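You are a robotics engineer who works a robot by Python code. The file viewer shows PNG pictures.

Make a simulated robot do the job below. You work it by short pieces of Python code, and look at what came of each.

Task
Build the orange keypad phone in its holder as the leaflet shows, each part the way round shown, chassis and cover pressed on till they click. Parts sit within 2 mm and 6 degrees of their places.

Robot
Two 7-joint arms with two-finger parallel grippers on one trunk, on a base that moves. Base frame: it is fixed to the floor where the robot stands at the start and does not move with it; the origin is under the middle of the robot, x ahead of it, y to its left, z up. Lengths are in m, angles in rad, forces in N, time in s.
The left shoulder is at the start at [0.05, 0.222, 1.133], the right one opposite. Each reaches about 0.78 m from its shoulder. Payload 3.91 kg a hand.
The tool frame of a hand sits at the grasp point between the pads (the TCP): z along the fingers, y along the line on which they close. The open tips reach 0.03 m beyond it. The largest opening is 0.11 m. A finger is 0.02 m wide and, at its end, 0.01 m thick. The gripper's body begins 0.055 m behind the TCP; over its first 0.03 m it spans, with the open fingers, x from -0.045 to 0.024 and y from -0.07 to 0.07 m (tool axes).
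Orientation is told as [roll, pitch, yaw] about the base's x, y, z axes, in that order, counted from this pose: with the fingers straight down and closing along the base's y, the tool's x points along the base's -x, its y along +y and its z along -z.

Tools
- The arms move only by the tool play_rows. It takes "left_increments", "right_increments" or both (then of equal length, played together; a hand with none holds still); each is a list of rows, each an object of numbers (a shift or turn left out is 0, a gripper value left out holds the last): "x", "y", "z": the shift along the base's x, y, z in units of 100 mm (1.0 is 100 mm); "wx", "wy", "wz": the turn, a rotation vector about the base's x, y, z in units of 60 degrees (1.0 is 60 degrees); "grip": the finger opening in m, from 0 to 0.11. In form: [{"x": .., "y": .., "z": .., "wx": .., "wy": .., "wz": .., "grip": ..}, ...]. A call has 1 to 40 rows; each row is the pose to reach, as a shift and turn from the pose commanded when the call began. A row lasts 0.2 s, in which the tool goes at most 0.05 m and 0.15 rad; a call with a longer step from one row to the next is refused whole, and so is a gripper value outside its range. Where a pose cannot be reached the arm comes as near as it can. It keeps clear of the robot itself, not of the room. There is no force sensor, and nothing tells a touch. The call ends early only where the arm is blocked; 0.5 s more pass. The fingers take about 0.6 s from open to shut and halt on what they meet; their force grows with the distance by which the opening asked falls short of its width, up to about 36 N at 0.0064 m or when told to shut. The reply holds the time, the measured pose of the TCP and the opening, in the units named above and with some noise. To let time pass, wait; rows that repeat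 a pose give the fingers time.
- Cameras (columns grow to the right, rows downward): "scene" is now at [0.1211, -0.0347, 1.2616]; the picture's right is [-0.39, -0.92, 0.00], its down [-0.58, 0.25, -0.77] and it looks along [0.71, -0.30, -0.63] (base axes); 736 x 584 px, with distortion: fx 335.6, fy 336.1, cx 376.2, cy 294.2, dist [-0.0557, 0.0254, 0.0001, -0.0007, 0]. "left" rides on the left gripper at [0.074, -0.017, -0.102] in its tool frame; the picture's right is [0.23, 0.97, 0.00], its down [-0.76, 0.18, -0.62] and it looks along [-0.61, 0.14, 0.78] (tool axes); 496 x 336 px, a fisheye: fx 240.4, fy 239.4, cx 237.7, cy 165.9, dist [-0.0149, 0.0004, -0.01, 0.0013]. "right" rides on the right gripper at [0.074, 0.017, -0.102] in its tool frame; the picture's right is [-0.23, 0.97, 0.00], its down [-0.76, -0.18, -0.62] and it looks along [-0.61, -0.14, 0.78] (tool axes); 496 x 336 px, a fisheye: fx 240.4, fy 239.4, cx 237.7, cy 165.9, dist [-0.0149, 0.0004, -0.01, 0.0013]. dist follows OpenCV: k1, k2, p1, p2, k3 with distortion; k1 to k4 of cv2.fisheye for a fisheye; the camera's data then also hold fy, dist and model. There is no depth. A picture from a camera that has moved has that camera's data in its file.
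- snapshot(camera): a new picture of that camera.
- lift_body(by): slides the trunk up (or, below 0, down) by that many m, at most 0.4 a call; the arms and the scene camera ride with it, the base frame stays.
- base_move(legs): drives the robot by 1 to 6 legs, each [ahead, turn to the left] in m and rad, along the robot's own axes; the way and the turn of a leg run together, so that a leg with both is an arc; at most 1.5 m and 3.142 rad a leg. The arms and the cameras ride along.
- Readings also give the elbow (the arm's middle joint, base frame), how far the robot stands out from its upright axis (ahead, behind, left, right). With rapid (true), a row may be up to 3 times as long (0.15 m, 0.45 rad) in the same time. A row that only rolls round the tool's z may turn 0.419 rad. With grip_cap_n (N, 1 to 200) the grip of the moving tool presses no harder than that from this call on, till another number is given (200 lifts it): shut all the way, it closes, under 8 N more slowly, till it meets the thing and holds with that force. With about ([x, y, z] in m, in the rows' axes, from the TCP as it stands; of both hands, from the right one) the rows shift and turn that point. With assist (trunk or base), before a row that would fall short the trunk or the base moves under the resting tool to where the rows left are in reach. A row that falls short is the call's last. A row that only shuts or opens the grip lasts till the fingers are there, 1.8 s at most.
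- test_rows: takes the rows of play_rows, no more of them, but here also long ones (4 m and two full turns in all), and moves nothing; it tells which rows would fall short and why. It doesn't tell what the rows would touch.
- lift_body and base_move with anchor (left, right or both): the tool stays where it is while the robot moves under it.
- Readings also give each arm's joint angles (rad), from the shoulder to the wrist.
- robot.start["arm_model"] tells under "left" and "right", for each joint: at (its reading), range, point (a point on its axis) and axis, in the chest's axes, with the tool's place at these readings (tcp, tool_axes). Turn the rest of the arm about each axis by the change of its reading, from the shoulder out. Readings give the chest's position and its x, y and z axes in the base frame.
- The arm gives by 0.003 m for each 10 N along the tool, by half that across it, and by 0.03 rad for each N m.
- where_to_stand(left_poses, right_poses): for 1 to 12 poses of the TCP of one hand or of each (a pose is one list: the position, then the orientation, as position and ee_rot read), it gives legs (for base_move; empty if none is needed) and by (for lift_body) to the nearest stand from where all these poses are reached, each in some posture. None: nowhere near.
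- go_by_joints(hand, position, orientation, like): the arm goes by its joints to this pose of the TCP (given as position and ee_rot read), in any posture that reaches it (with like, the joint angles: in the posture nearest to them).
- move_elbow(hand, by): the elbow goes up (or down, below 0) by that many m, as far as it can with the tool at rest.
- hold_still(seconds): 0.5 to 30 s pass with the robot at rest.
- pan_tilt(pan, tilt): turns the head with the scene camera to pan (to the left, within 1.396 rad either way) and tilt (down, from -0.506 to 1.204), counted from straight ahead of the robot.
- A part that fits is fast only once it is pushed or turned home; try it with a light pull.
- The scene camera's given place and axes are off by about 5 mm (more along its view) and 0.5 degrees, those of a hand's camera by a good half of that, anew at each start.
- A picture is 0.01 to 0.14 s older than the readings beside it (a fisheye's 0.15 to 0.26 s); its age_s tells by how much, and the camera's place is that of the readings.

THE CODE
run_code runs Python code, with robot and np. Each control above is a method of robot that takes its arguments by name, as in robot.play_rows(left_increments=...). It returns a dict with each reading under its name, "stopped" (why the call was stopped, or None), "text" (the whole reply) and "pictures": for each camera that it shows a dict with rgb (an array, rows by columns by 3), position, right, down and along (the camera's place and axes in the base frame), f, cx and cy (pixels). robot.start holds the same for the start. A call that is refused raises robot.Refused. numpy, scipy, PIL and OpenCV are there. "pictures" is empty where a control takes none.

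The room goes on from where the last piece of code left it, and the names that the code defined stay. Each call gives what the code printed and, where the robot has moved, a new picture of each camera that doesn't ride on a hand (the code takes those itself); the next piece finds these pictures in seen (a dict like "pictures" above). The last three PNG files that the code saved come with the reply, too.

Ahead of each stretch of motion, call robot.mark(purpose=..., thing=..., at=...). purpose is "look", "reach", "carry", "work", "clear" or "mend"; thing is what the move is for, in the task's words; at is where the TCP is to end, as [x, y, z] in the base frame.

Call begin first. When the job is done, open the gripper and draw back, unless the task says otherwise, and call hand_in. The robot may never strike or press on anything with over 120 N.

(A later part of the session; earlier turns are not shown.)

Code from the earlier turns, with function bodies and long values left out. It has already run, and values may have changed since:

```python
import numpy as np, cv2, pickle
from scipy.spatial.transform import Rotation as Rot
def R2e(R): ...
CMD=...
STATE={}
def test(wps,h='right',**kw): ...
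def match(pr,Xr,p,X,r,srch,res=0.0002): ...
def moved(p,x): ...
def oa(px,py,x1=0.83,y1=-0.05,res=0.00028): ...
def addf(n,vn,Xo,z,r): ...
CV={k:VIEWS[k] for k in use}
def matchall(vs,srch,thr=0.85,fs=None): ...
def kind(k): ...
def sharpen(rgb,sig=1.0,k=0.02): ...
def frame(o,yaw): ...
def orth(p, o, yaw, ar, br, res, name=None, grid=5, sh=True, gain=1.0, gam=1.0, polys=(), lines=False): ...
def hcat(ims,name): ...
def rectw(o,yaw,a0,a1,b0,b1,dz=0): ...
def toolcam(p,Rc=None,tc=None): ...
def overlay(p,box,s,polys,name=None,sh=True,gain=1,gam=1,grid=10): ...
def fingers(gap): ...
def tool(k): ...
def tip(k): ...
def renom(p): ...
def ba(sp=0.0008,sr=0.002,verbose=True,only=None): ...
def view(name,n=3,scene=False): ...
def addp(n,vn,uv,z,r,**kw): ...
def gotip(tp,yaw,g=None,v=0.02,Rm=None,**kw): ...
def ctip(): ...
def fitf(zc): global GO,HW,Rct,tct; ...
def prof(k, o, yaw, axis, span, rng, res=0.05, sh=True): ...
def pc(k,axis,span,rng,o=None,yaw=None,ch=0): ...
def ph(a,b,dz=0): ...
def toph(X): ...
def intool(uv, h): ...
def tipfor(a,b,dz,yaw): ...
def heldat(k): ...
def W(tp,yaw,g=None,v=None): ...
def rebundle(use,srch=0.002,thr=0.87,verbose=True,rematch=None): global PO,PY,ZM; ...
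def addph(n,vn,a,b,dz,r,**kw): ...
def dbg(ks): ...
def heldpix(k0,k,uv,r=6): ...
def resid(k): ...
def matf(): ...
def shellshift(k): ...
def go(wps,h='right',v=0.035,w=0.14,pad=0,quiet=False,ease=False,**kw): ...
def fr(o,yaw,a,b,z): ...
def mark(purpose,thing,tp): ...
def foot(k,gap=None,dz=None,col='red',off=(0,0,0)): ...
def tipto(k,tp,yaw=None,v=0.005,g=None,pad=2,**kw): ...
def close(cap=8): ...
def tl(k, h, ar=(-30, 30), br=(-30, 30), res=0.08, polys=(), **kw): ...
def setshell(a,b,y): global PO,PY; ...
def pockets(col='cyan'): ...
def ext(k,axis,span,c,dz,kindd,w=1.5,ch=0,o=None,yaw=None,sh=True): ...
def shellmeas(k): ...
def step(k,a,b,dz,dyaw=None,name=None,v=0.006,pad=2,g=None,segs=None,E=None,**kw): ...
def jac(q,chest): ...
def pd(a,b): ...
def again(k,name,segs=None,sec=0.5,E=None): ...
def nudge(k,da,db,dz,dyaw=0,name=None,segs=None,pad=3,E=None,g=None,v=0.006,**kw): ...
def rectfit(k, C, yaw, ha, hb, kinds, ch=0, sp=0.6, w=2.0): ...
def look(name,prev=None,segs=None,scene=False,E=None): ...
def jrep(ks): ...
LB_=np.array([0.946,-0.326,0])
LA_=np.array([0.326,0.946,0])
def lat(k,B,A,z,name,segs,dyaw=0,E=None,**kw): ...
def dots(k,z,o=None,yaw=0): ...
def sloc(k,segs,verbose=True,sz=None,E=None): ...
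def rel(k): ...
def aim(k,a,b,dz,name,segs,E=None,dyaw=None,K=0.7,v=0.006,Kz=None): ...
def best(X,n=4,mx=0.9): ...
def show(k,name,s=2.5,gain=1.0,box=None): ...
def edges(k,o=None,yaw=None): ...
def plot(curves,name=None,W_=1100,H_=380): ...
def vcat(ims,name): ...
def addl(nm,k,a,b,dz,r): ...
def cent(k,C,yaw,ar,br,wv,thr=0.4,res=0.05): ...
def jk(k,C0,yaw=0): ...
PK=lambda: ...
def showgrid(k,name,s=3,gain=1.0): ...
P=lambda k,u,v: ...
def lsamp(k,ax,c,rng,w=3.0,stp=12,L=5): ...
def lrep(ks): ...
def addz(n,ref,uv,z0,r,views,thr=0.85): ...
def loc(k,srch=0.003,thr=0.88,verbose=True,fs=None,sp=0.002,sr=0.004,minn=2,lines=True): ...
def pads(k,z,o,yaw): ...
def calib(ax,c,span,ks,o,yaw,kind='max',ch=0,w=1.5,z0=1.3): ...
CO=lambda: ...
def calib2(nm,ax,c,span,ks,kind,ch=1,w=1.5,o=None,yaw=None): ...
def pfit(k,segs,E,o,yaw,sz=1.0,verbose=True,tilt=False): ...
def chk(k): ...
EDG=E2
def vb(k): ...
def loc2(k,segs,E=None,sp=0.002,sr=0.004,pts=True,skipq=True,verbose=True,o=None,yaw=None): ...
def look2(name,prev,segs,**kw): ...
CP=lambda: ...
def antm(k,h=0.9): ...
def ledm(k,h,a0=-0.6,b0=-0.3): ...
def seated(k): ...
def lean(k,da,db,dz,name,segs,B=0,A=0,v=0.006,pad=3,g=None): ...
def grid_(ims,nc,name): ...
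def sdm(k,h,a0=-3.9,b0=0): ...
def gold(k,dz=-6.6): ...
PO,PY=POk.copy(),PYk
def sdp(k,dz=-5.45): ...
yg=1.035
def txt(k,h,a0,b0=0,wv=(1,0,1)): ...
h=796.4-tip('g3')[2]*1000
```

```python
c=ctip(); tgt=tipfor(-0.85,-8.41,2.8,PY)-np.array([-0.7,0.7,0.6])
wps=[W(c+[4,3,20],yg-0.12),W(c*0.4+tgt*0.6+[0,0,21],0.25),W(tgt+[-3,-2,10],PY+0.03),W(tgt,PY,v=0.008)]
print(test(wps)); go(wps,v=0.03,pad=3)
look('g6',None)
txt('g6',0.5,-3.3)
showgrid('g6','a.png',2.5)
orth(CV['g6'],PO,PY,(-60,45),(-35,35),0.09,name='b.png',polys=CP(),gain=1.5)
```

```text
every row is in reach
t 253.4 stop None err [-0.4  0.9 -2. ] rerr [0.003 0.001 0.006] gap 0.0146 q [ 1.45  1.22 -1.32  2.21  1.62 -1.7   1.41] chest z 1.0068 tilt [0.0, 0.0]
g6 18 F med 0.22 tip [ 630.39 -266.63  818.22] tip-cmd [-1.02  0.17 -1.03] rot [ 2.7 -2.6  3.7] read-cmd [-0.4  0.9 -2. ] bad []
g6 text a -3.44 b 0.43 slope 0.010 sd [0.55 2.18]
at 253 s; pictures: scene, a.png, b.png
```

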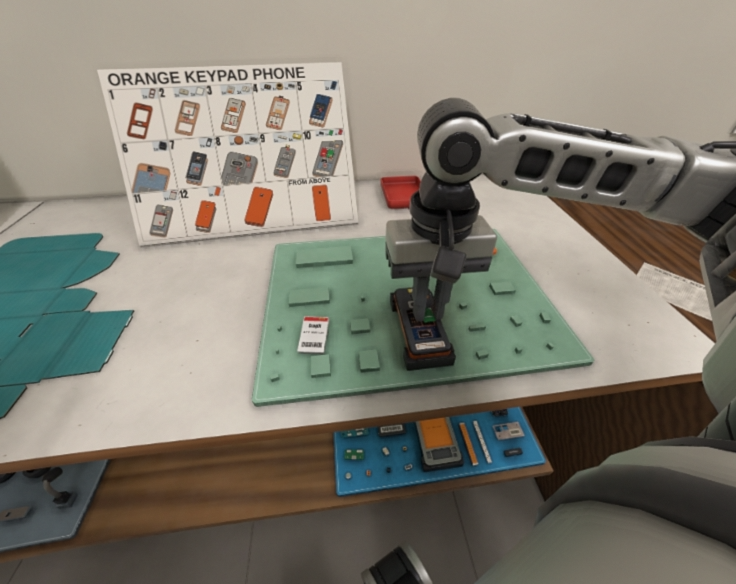

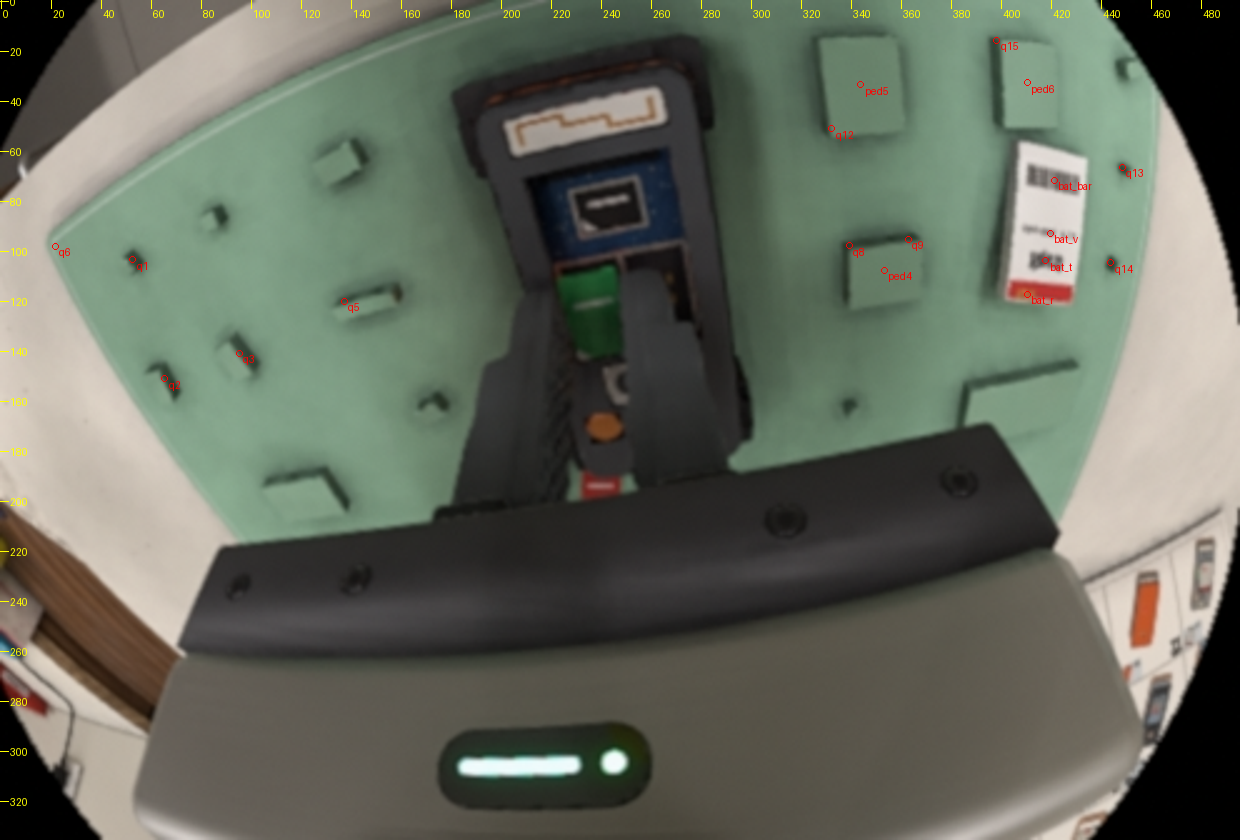

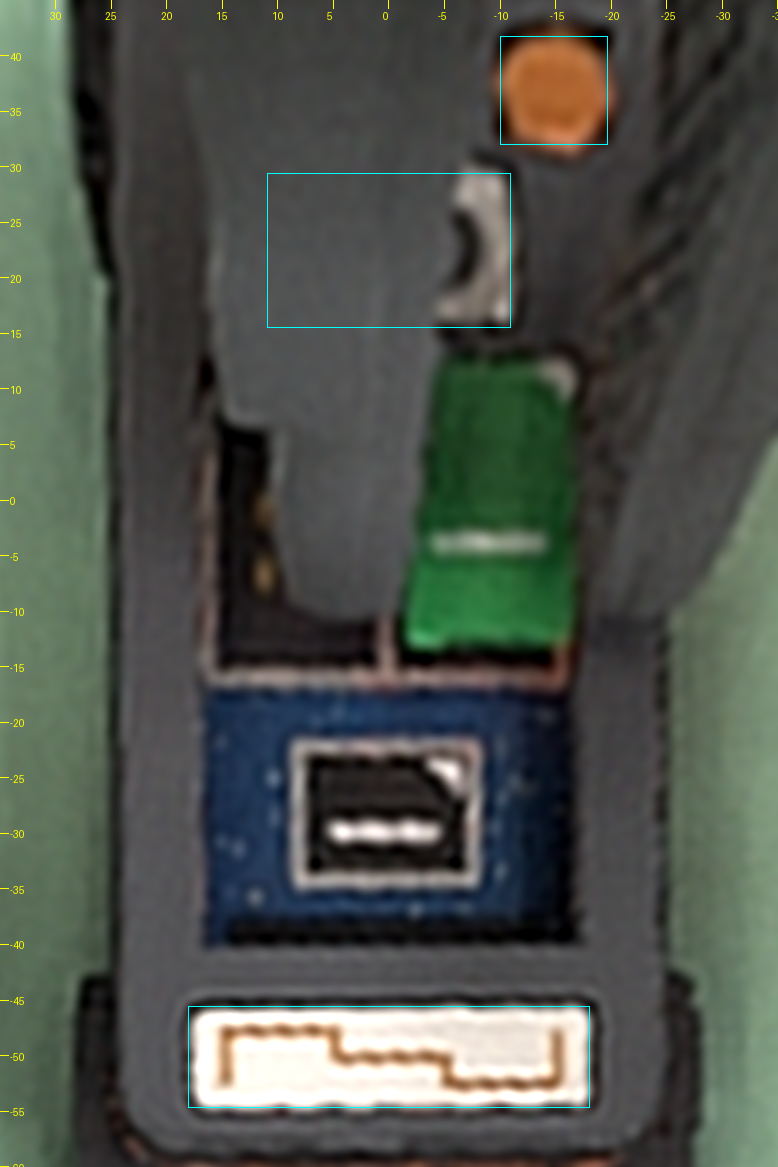

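```python
EDG.update(nL=('b',14.62,0,'min',2),nR=('b',-15.42,0,'min',2),nT=('a',-47.98,0,'min',2),nM=('a',-50.38,0,'min',2),nB=('a',-52.82,0,'min',2))
SGn=[('simB',2,13),('simB',-13,-2),('simM',-13,-9),('simL',-12,0),('sdT',-6,4),('sdB',-6,6),('sdL',-31,-23),('sdR',-31,-25),('bayR',-38,-20),('kR',18,27),('kB',-10,-6),('kT',-10,-8)]
for i in range(2): sloc('g6',SGn)
print(heldat('g6')); sdp('g6')
e=lambda ax,s,c:ext('g6',ax,s,c,0,'min',w=1.5,ch=2)
print(dict(L=e('b',(-52,-48),15),R=e('b',(-52,-48),-15),T=e('a',(7,13),-47.7),M=e('a',(-3,3),-50.2),B=e('a',(-13,-7),-52.7)))
print(cent('g6',PO*1000,PY,(31,43),(-21,-9),[1,0,-1],0.45)[:2])
tl('g6',0.5,(-18,18),(-25,25),0.05,name='a.png',gain=1.5)
for k in ('g3','g5','g6'):
    tl(k,0.5); e=lambda ax,s,c,kd:ext(k+'_t',ax,s,c,0,kd,w=1.5,ch=[-1,1,-0.0],o=np.array([0,0,0.0005]),yaw=0)
    print(k,e('a',(-2,3),12.7,'down'),e('a',(-5,5),-12.3,'up'),e('b',(-11.5,-9.5),7.5,'down'),e('b',(-11.5,-9.5),-7.5,'up'),e('b',(-8,6),-7.5,'up'))
```

```text
shell shift [ 0.54 -0.33 -0.25] -0.0182 res simB:-0.06 simB:0.06 simM:-0.01 simL:0.15 sdT:0.04 sdB:-0.06 sdL:-0.07 sdR:-0.13 bayR:0.31 kR:-0.06 kB:0.32 kT:-0.12
shell shift [ 0.52 -0.33 -0.21] -0.0186 res simB:-0.06 simB:0.06 simM:-0.00 simL:0.14 sdT:0.02 sdB:-0.06 sdL:-0.06 sdR:-0.14 bayR:0.30 kR:-0.06 kB:0.32 kT:-0.12
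(array([-1.32, -9.07,  1.59]), np.float64(1.09), array([ 0.0031, -0.0021,  0.0117]))
g6 SD text a -28.43 b 0.01 slope 0.001 cam [-75.   6. 135.]
{'L': 14.12, 'R': -15.66, 'T': -48.2, 'M': -50.54, 'B': -52.86}
(np.float64(36.46065611314263), np.float64(-14.728908206933683))
g3 12.26 -12.22 7.08 -7.74 -7.52
g5 12.54 -12.46 7.66 -7.76 -7.3
g6 12.82 -12.5 7.76 -7.18 -7.34
at 253 s; pictures: a.png
```

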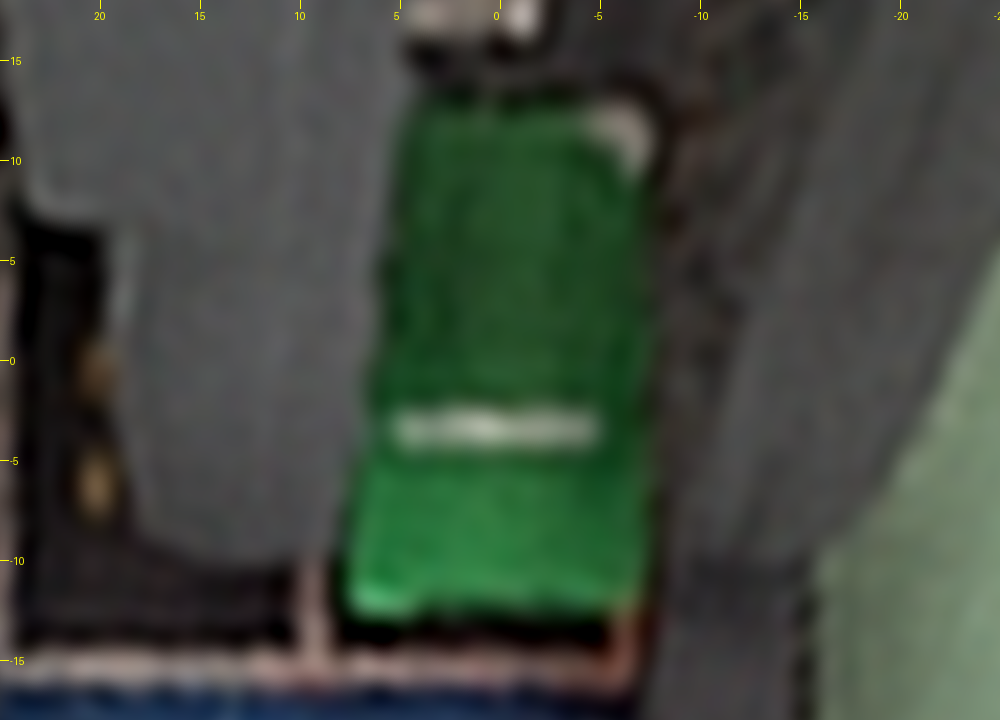

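```python
EDG.update(vT=('a',41.3,0,'down',0))
SGn=[('simB',2,13),('simB',-13,-2),('simM',-13,-9),('simL',-12,0),('sdT',-6,4),('sdB',-6,6),('sdL',-31,-23),('sdR',-31,-25),('kR',18,27),('kT',-10,-8),('nL',-52,-48),('nR',-52,-48),('nT',7,13),('nM',-3,3),('nB',-13,-7)]
HELD=np.array([-0.15,0,-0.5])
sloc('g6',SGn); print(heldat('g6'))
lat('g6',0.15,0.85,0,'g7',SGn)
txt('g7',0.5,-3.3)
```

```text
shell shift [ 0.43 -0.32 -0.14] -0.0134 res simB:0.05 simB:0.09 simM:0.04 simL:0.16 sdT:0.09 sdB:0.02 sdL:0.06 sdR:0.00 kR:-0.16 kT:-0.09 nL:-0.24 nR:0.03 nT:-0.10 nM:-0.06 nB:-0.00
(array([-1.32, -9.07,  1.51]), np.float64(1.01), array([ 0.0031, -0.0021,  0.0065]))
t 254.3 stop None err [ 0.5  0.7 -2.9] rerr [0.003 0.001 0.006] gap 0.0146 q [ 1.45  1.21 -1.32  2.21  1.62 -1.71  1.41] chest z 1.0069 tilt [0.0, 0.0]
g7 17 F med 0.27 tip [ 631.66 -265.95  818.29] tip-cmd [-0.17  0.1  -0.96] rot [ 2.3 -3.3  4.4] read-cmd [ 0.5  0.7 -2.9] bad []
shell shift [ 0.41 -0.19 -0.21] -0.0118 res simB:0.04 simB:0.10 simM:0.11 simL:0.09 sdT:0.12 sdB:0.00 sdL:0.03 sdR:-0.05 kR:-0.12 kT:-0.14 nL:-0.21 nR:0.07 nT:-0.09 nM:-0.05 nB:0.00
HELD at [-0.2  -8.31  1.64] 1.14 [ 0.0028 -0.0029  0.0058]
  moved B,A,z [0.98 1.06 0.07]
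g7 text a -3.44 b 0.43 slope 0.007 sd [0.55 2.17]
at 254 s; pictures: scene
```

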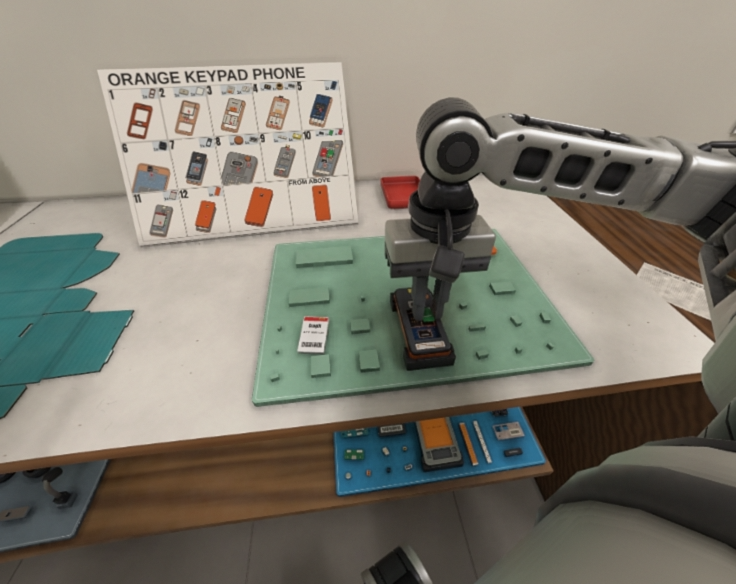

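```python
lat('g7',-0.7,0,0,'g8',SGn)
```

```text
t 255.2 stop None err [ 0.2 -0.1 -0.9] rerr [0.003 0.001 0.006] gap 0.0146 q [ 1.45  1.21 -1.32  2.21  1.62 -1.71  1.41] chest z 1.0069 tilt [0.0, 0.0]
g8 18 F med 0.23 tip [ 630.53 -265.79  819.34] tip-cmd [-0.65  0.03  0.09] rot [ 2.6 -3.4  4.6] read-cmd [ 0.2 -0.1 -0.9] bad []
shell shift [ 0.43 -0.26 -0.27] -0.0087 res simB:0.10 simB:0.06 simM:0.11 simL:0.05 sdT:0.12 sdB:0.02 sdL:0.03 sdR:-0.05 kR:-0.07 kT:-0.16 nL:-0.17 nR:0.05 nT:-0.04 nM:-0.08 nB:-0.04
HELD at [-1.39 -8.28  2.77] 2.26 [ 0.0031 -0.0029  0.0027]
  moved B,A,z [-1.13 -0.22  1.05]
at 255 s; pictures: scene
```

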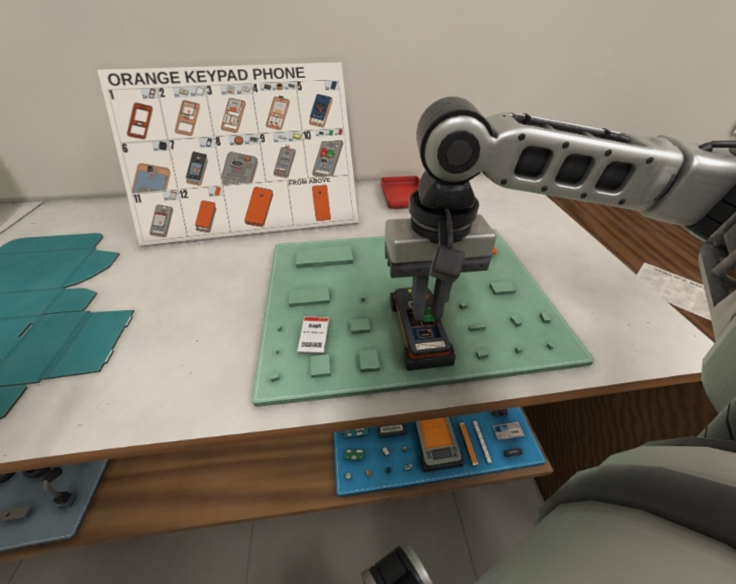

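```python
mark('clear','green SIM',ctip())
go([W(ctip(),CMD['right'][1],0.0185)],pad=2,grip_cap_n=20)
look('g9','g8',SGn[:1]+SGn[3:])
SIMP=lambda:[(rectw(PO,PY,-14.04,12.33,-16.66,-0.16,dz=-5.45),'cyan'),(rectw(PO,PY,-14.04,12.33,-0.16,16.34,dz=-5.45),'cyan')]
def simp(k,b0,dz=-5.9,wv=(1,0,1)):
    a,b,cov=cent(k,PO*1000+[0,0,dz],PY,(-7.0,-2.0),(b0-5.6,b0+5.6),wv,0.4); print(k,'SIM text a %.2f b %.2f slope %.3f'%(a,b,-cov[0,1]/cov[1,1]),'cam',toph(CV[k]['position']*1000).round(0))
simp('g9',-8.4)
orth(CV['g9'],PO+[0,0,-0.00545],PY,(-20,18),(-25,15),0.04,name='b.png',polys=SIMP(),gain=2.2)
```

```text
t 256.0 stop None err [ 0.3  0.  -0.9] rerr [ 0.001  0.001 -0.003] gap 0.019 q [ 1.45  1.21 -1.32  2.21  1.62 -1.71  1.42] chest z 1.0069 tilt [0.0, 0.0]
g9 16 F med 0.26 tip [ 630.72 -265.68  819.34] tip-cmd [-0.45  0.13  0.09] rot [ 2.3 -2.3 -3. ] read-cmd [ 0.3  0.  -0.9] bad []
shell shift [ 0.47 -0.27 -0.4 ] -0.0118 res simB:0.08 simL:0.20 sdT:0.12 sdB:0.04 sdL:0.07 sdR:0.01 kR:-0.10 kT:-0.23 nL:-0.17 nR:0.01 nT:-0.06 nM:-0.04 nB:0.02
HELD at [-1.22 -8.13  2.89] 2.39 [ 0.0027 -0.0019 -0.0017]
g9 SIM text a -6.61 b -6.26 slope -0.033 cam [-74.   8. 136.]
at 256 s; pictures: scene, b.png
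```

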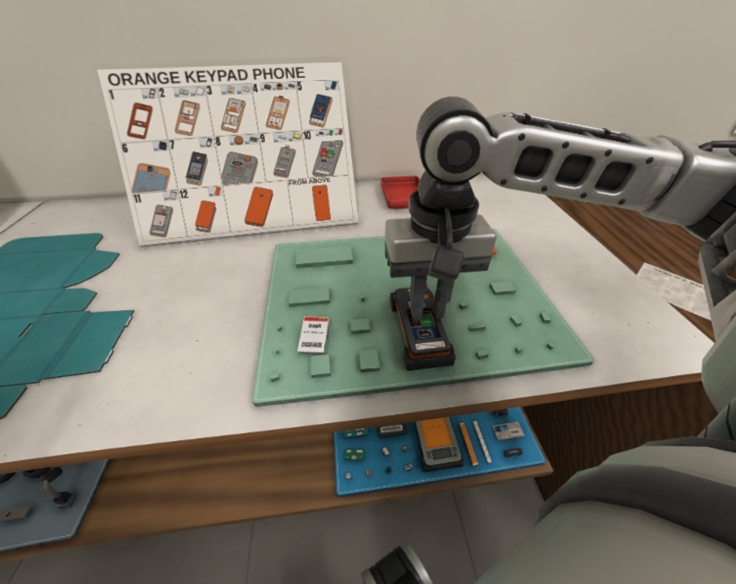

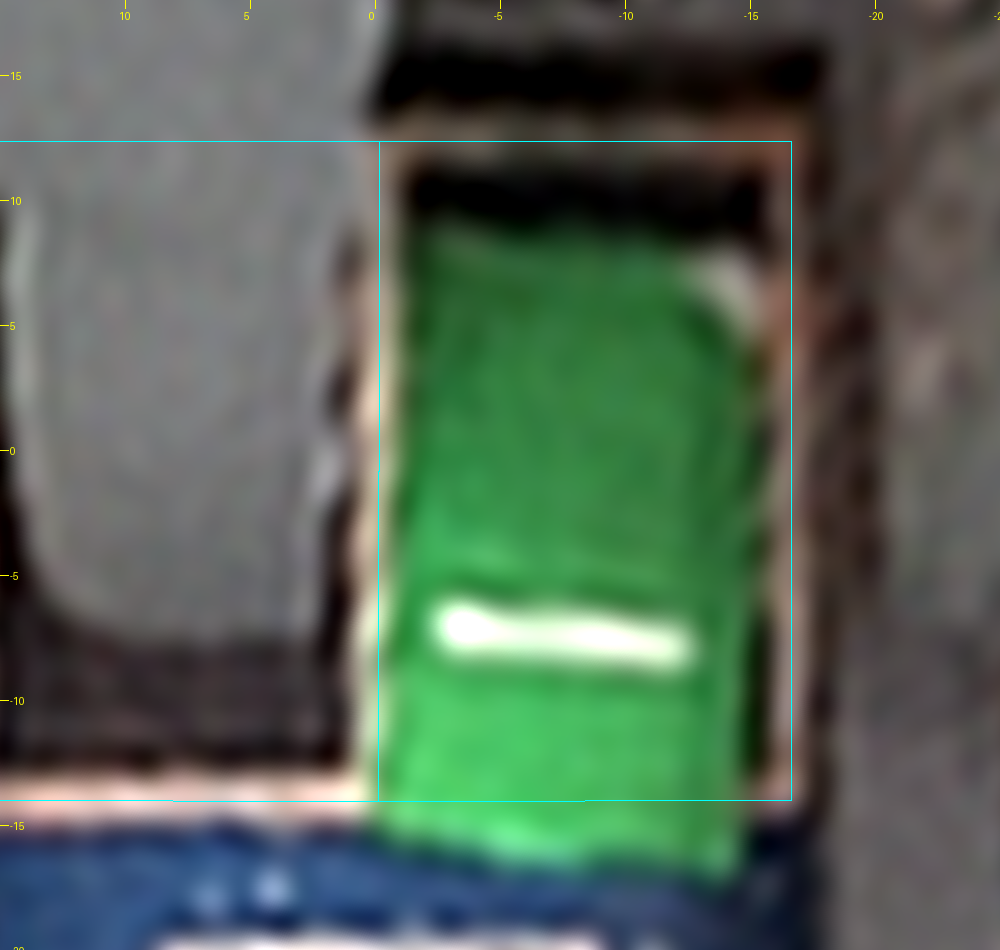

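```python
HELD=np.array([0,0,0.])
t0=tip('g9')*1000; c=ctip(); Rm=CMD['right'][1]
d1_=ph(-4.5,-1.3,1.5)-t0; d2_=ph(-4.5,-1.3,-4.9)-t0
mark('mend','green SIM',c+d2_)
go([W(c+d1_*0.5,Rm,0.005,v=0.004),W(c+d1_,Rm,v=0.004),W(c+d2_,Rm,v=0.003)],pad=3)
SGm=[('sdT',-6,4),('sdB',-6,6),('sdL',-31,-23),('sdR',-31,-25),('bayR',-38,-20),('nL',-52,-48),('nR',-52,-48),('nT',7,13),('nM',-3,3),('nB',-13,-7)]
look('g10','g9',SGm); print(STATE['chest axes'])
orth(CV['g10'],PO+[0,0,-0.00545],PY,(-25,18),(-22,18),0.04,name='b.png',polys=SIMP(),gain=2.2)
```

```text
t 257.7 stop None err [ 0.4  0.6 -1.4] rerr [0.    0.001 0.003] gap 0.0052 q [ 1.44  1.19 -1.33  2.22  1.6  -1.7   1.44] chest z 1.0068 tilt [-0.0001, 0.0]
g10 21 F med 0.32 tip [ 628.79 -258.64  812.29] tip-cmd [-0.53 -0.1   0.33] rot [ 1.5 -3.1  0.3] read-cmd [ 0.4  0.6 -1.4] bad []
shell shift [ 0.44 -0.2  -0.32] -0.0095 res sdT:0.10 sdB:0.07 sdL:0.05 sdR:-0.03 bayR:-0.03 nL:-0.09 nR:0.13 nT:-0.06 nM:-0.07 nB:-0.03
HELD at [-4.52 -1.6  -4.74] -4.74 [ 0.002  -0.0028 -0.0007]
[[0.9704, 0.2416, 0.0001], [-0.2416, 0.9704, 0.0], [-0.0001, 0.0, 1.0]]
at 258 s; pictures: scene, b.png
```

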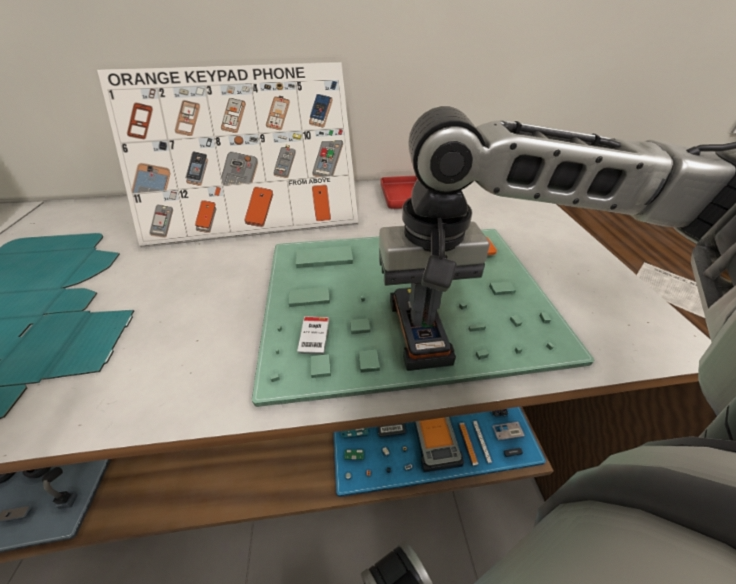

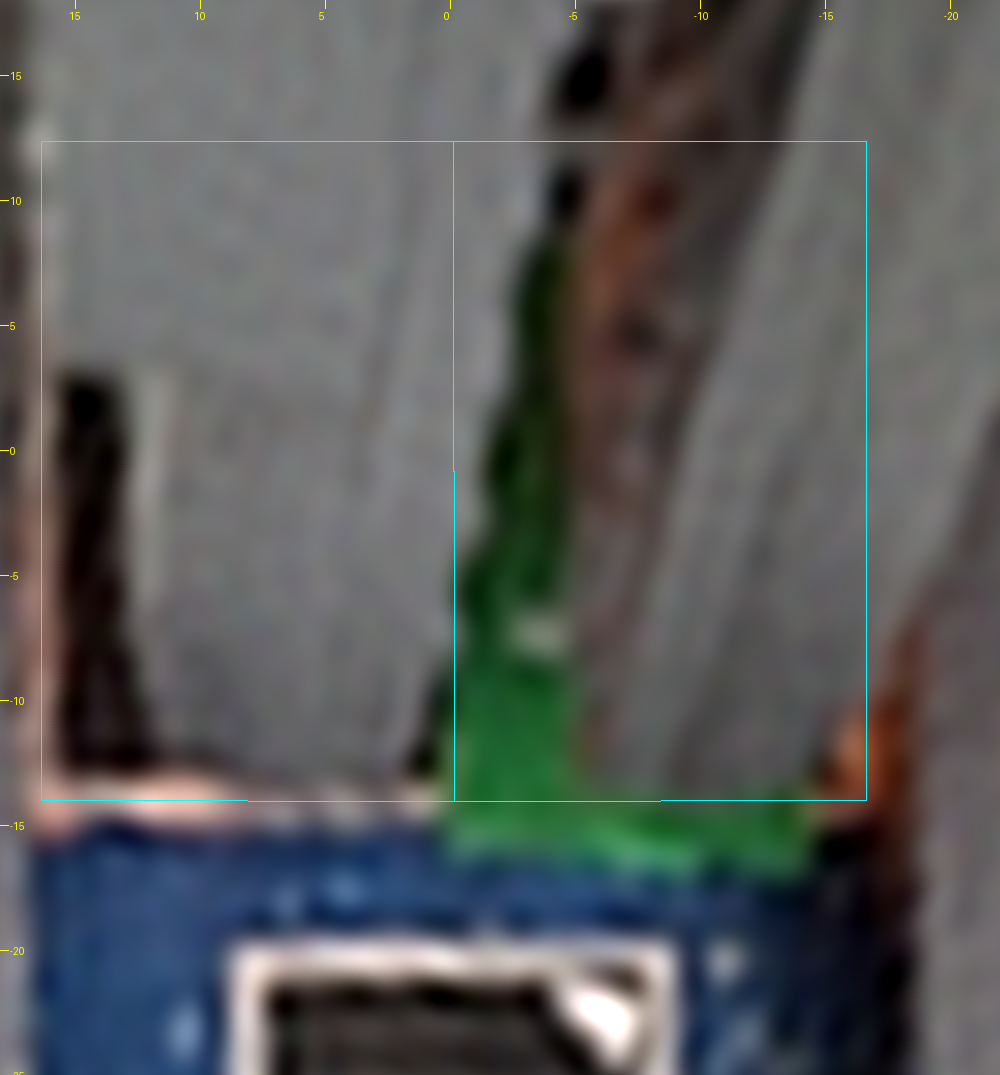

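```python
c=ctip(); Rm=CMD['right'][1]
Rn=Rot.from_rotvec([0,0,0.03]).as_matrix()@Rm
go([W(c+[0,0,-0.5]+1.0*LB_,Rm,v=0.0012),W(c+[0,0,-0.7]+3.9*LB_-0.3*LA_,Rn,v=0.0012)],pad=3)
look('g11','g10',SGm); print(STATE['chest axes'])
orth(CV['g11'],PO+[0,0,-0.00545],PY,(-25,18),(-22,18),0.04,name='b.png',polys=SIMP(),gain=2.2)
```

```text
t 259.2 stop None err [ 0.5  1.  -0.9] rerr [ 0.     0.001 -0.003] gap 0.0052 q [ 1.44  1.19 -1.32  2.2   1.6  -1.7   1.41] chest z 1.0069 tilt [-0.0002, 0.0001]
g11 21 F med 0.27 tip [ 632.   -259.62  812.35] tip-cmd [-0.91  0.47  1.09] rot [ 2.8 -3.5 -2.4] read-cmd [ 0.5  1.  -0.9] bad []
shell shift [ 0.42 -0.31 -0.26] -0.0089 res sdT:0.10 sdB:0.05 sdL:0.04 sdR:-0.04 bayR:-0.00 nL:-0.11 nR:0.11 nT:-0.03 nM:-0.07 nB:-0.04
HELD at [-1.16 -1.89 -4.74] -4.74 [ 0.0033 -0.003   0.026 ]
[[0.9704, 0.2416, 0.0002], [-0.2416, 0.9704, -0.0001], [-0.0002, 0.0001, 1.0]]
at 259 s; pictures: scene, b.png
```

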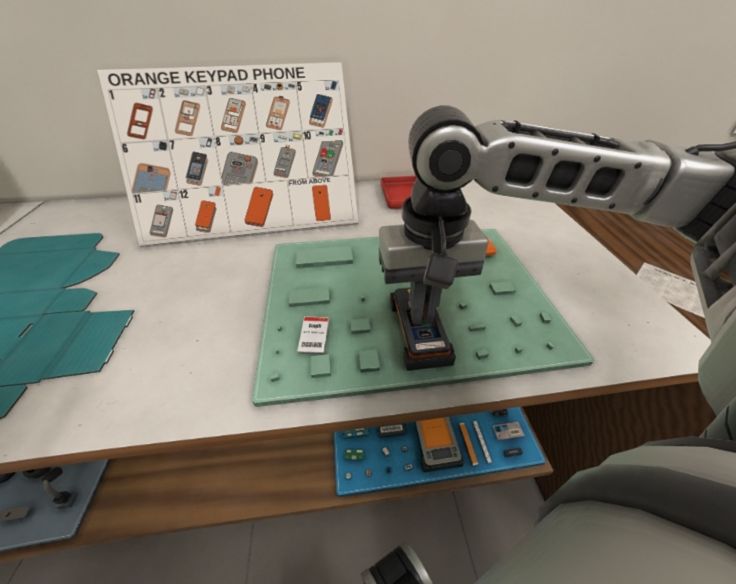

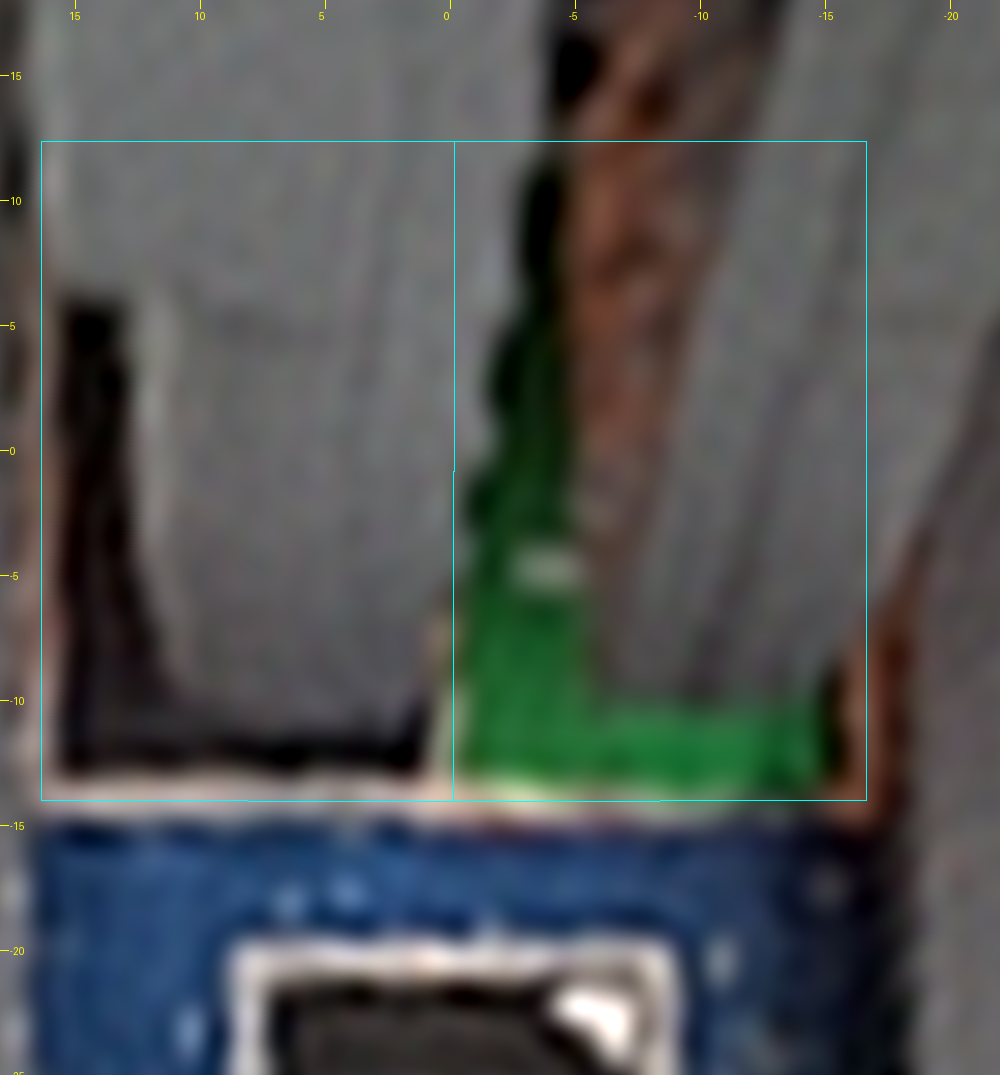

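```python
c=ctip(); Rm=CMD['right'][1]
go([W(c+1.06*LB_-0.8*LA_,Rm,v=0.002)],pad=3)
look('g12','g11',SGm); print(STATE['chest axes'])
orth(CV['g12'],PO+[0,0,-0.00545],PY,(-25,18),(-22,18),0.04,name='b.png',polys=SIMP(),gain=2.2)
```

```text
t 260.1 stop None err [-0.5  0.6 -1. ] rerr [-0.    -0.001 -0.003] gap 0.0052 q [ 1.43  1.19 -1.32  2.2   1.6  -1.7   1.4 ] chest z 1.0068 tilt [-0.0001, 0.0]
g12 20 F med 0.26 tip [ 632.78 -260.63  811.46] tip-cmd [-0.87  0.57  0.21] rot [ 2.1 -3.  -2.8] read-cmd [-0.5  0.6 -1. ] bad []
shell shift [ 0.4  -0.1  -0.18] -0.0089 res sdT:0.12 sdB:0.04 sdL:0.05 sdR:0.01 bayR:-0.07 nL:-0.13 nR:0.15 nT:-0.04 nM:-0.06 nB:-0.04
HELD at [-0.2  -2.96 -5.7 ] -5.7 [ 0.0026 -0.0026  0.0256]
[[0.9704, 0.2416, 0.0], [-0.2416, 0.9704, 0.0], [-0.0001, 0.0, 1.0]]
at 260 s; pictures: scene, b.png
```

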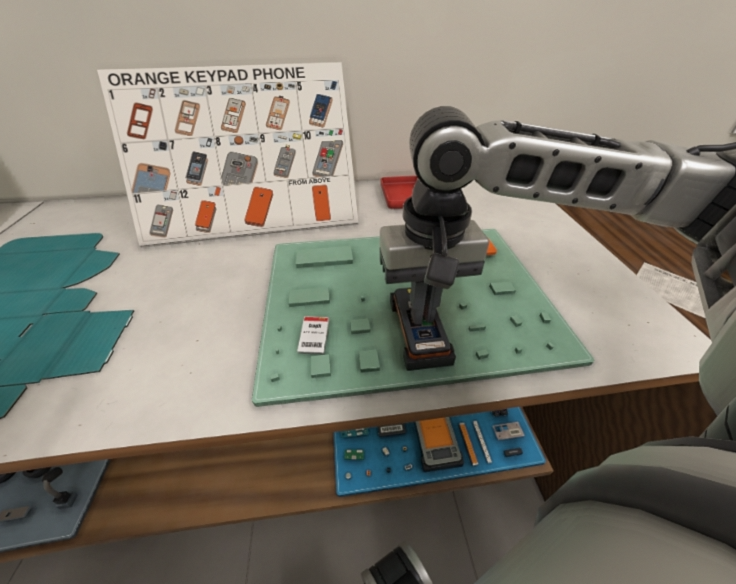

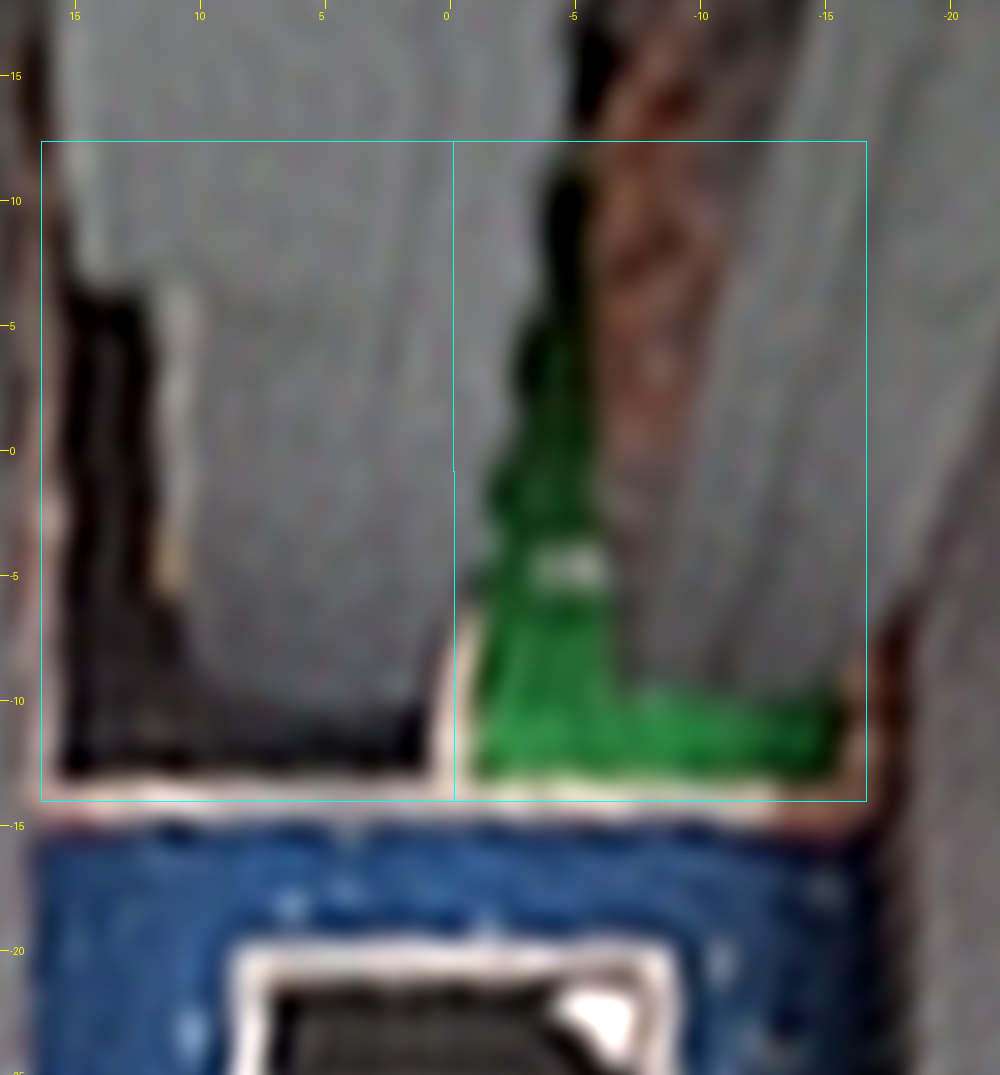

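```python
c=ctip(); Rm=CMD['right'][1]; mark('clear','green SIM',c+[0,0,19])
_,ea,eb=frame(PO,PY)
go([W(c+[0,0,8]+0.5*eb,Rm,v=0.005),W(c+[0,0,19]+3*ea-2*eb,Rm,0.022,v=0.008)],pad=2)
look('g13','g12',SGm); simp('g13',-8.4)
orth(CV['g13'],PO+[0,0,-0.00545],PY,(-36,18),(-22,18),0.05,name='b.png',polys=SIMP(),gain=2.2)
Xr=np.array([712,-299,789.5]); ks=best(Xr,300)
for r in ks[:40]:
    c=CV[r[1]]['position']*1000-Xr; print(r[0],r[1],c.round(0),end=' | ')
ims=[orth(CV[k],Xr/1000,0,(-40,30),(-35,35),0.125,gain=1.2) for k in ('l1','l3','a1','a3','g13','s8')]
grid_(ims,3,'a.png')
```

```text
t 261.4 stop None err [-0.9  1.2 -0.5] rerr [-0.    -0.001 -0.003] gap 0.0222 q [ 1.47  1.19 -1.29  2.19  1.65 -1.74  1.4 ] chest z 1.0068 tilt [0.0, 0.0]
g13 18 F med 0.26 tip [ 634.65 -262.91  830.64] tip-cmd [-1.6   0.79  0.38] rot [ 2.4 -0.3 -3.8] read-cmd [-0.9  1.2 -0.5] bad []
shell shift [ 0.54  0.06 -0.19] -0.0086 res sdT:0.10 sdB:-0.02 sdL:-0.05 sdR:-0.08 bayR:0.42 nL:-0.00 nR:0.02 nT:-0.03 nM:-0.02 nB:-0.01
HELD at [ 1.91 -5.03 13.48] 13.48 [0.0024 0.0001 0.0243]
g13 SIM text a -4.57 b -7.99 slope -0.016 cam [-71.   9. 148.]
0.6 c2 [-42.  15. 137.] | 0.6 c3 [-42.  15. 137.] | 0.64 c1 [-43.  17. 147.] | 0.7 n3 [-71. -77. 133.] | 0.71 n2 [-71. -77. 135.] | 0.71 j2 [ 49.  95. 134.] | 0.71 j3 [ 49.  95. 134.] | 0.71 j3b [ 49.  95. 134.] | 0.71 j4 [ 49.  95. 134.] | 0.71 j5 [ 49.  95. 134.] | 0.72 n4 [-71. -79. 135.] | 0.75 d11 [-84. -31. 156.] | 0.75 d12 [-84. -31. 156.] | 0.75 j1 [ 53.  96. 143.] | 0.76 a2 [101. -69. 134.] | 0.77 a3 [102. -70. 136.] | 0.79 a4 [102. -69. 145.] | 0.8 n1 [-70. -80. 161.] | 0.8 n1b [-70. -79. 160.] | 0.8 a1 [101. -70. 147.] | 0.81 e5 [-101.   61.  156.] | 0.81 e6 [-100.   62.  155.] | 0.81 e7 [-102.   62.  154.] | 0.81 e8 [-101.   61.  155.] | 0.81 e9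 [-101.   61.  155.] | 0.83 l7 [-96.  60. 164.] | 0.83 l8 [-95.  58. 164.] | 0.83 l9 [-96.  59. 163.] | 0.83 l10 [-97.  62. 162.] | 0.83 l11 [-97.  62. 162.] | 0.83 l12 [-97.  62. 162.] | 0.83 e4 [-101.   61.  160.] | 0.84 c5 [-107.   62.  158.] | 0.84 c6 [-107.   62.  158.] | 0.84 w5 [-111.   48.  163.] | 0.84 w6 [-111.   48.  163.] | 0.85 c4 [-108.   62.  163.] | 0.86 w4 [-112.   47.  166.] | 0.89 k2 [ -55. -159.  132.] | 0.89 s7 [-126.   65.  162.] |
at 261 s; pictures: scene, b.png, a.png
```

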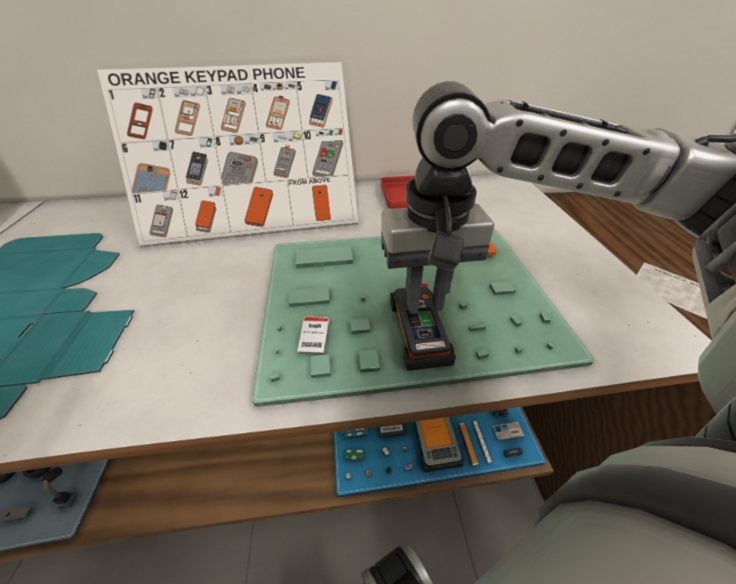

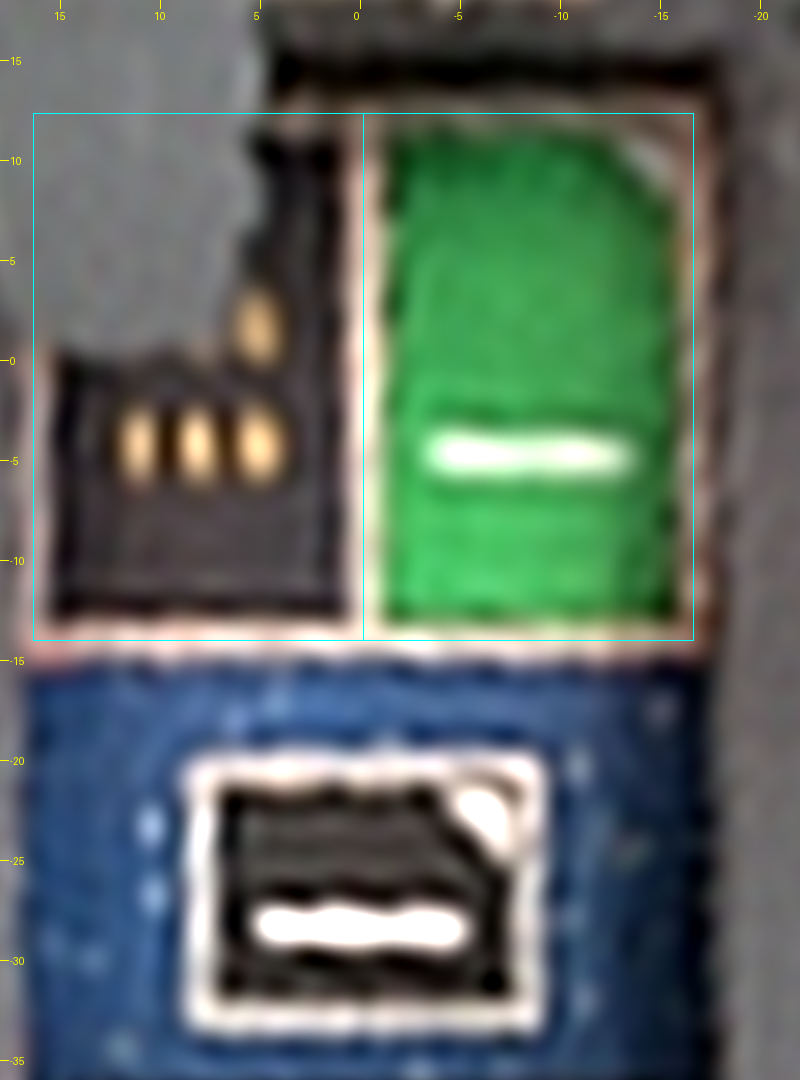

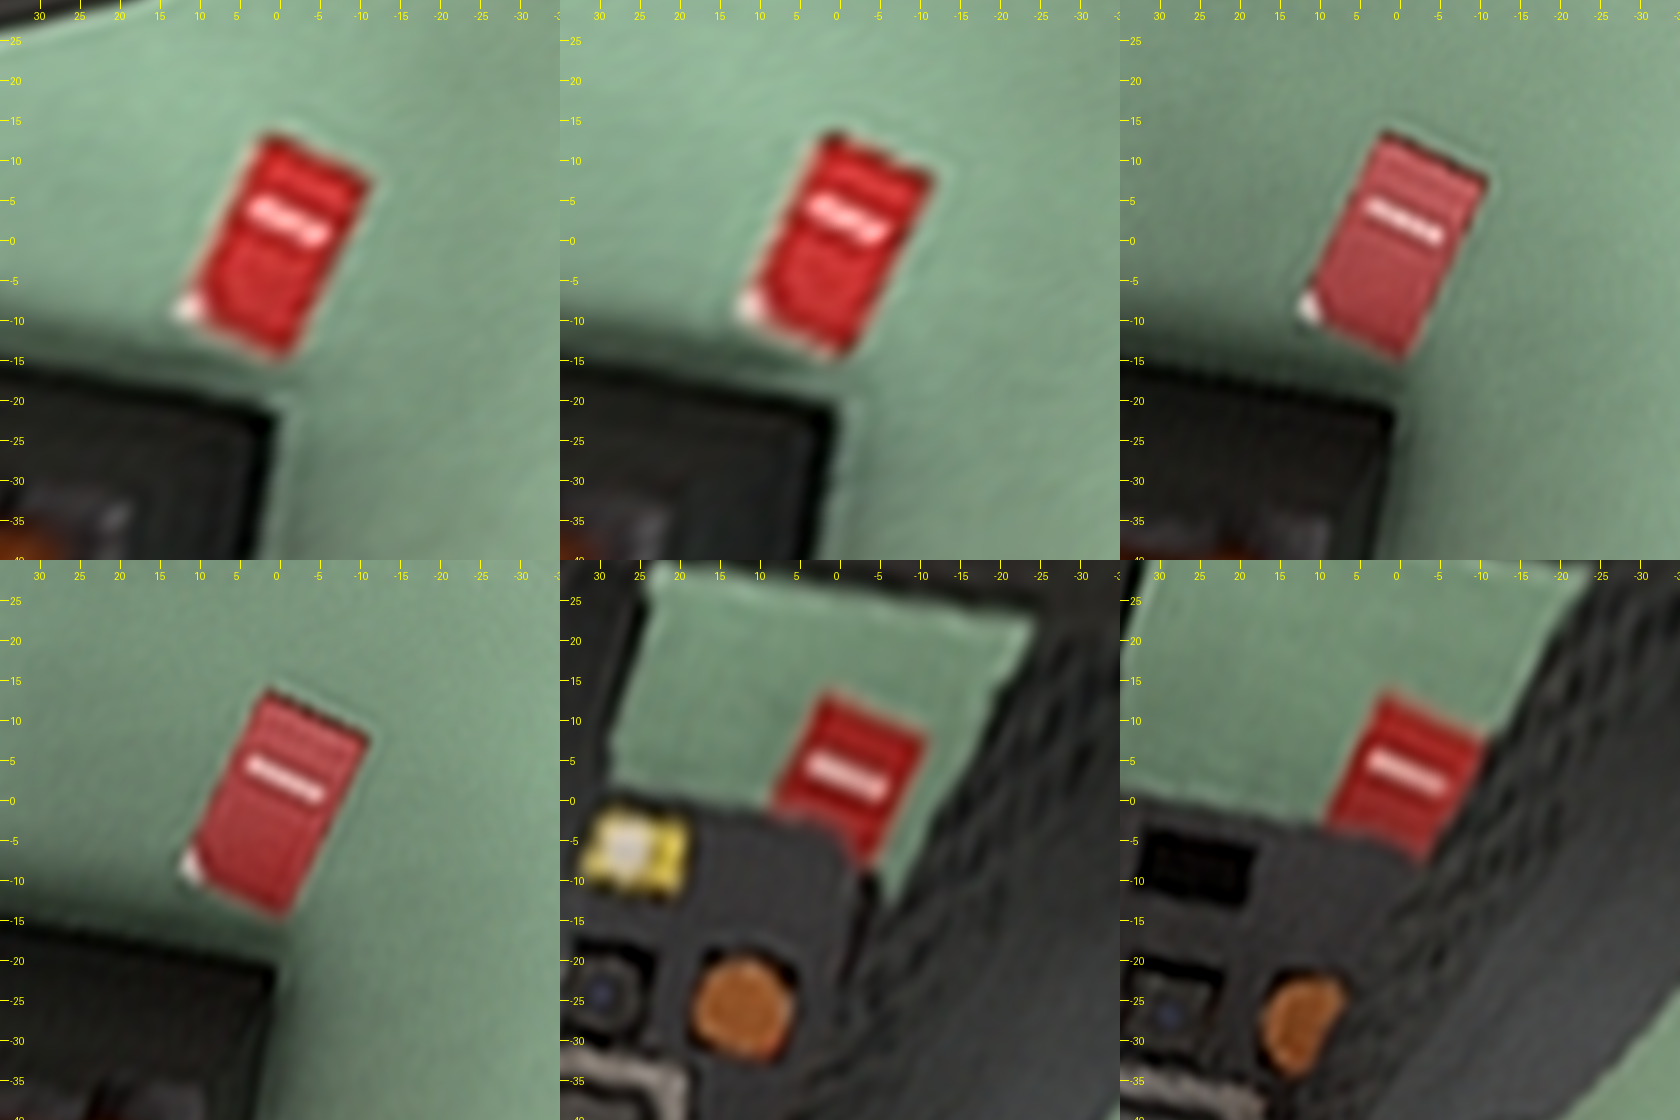

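```python
Cr=np.array([711.5,-298.3,789.5]); yr=2.70-np.pi
tg=fr(Cr,yr,0,0,797)+np.array([0.9,-0.6,0.0]); mark('reach','red SIM',tg)
c=ctip(); y0=R2e(CMD['right'][1])[2]
wps=[W([690,-287,834],-0.36),W(tg+[1,0,26],yr,0.021),W(tg+[0,0,10],yr,v=0.016),W(tg,yr,v=0.008)]
print(test(wps)); go(wps,v=0.03,pad=3)
look('r1',None)
showgrid('r1','a.png',2.5)
orth(CV['r1'],Cr/1000,yr,(-25,22),(-28,28),0.055,name='b.png',polys=foot('r1',dz=789.5))
```

```text
every row is in reach
t 263.5 stop None err [-0.3  1.8 -1.1] rerr [ 0.001 -0.002  0.002] gap 0.0212 q [ 1.39  1.16 -1.32  1.89  1.53 -1.67  1.4 ] chest z 1.0068 tilt [0.0, 0.0]
no landmarks
at 264 s; pictures: scene, a.png, b.png
```

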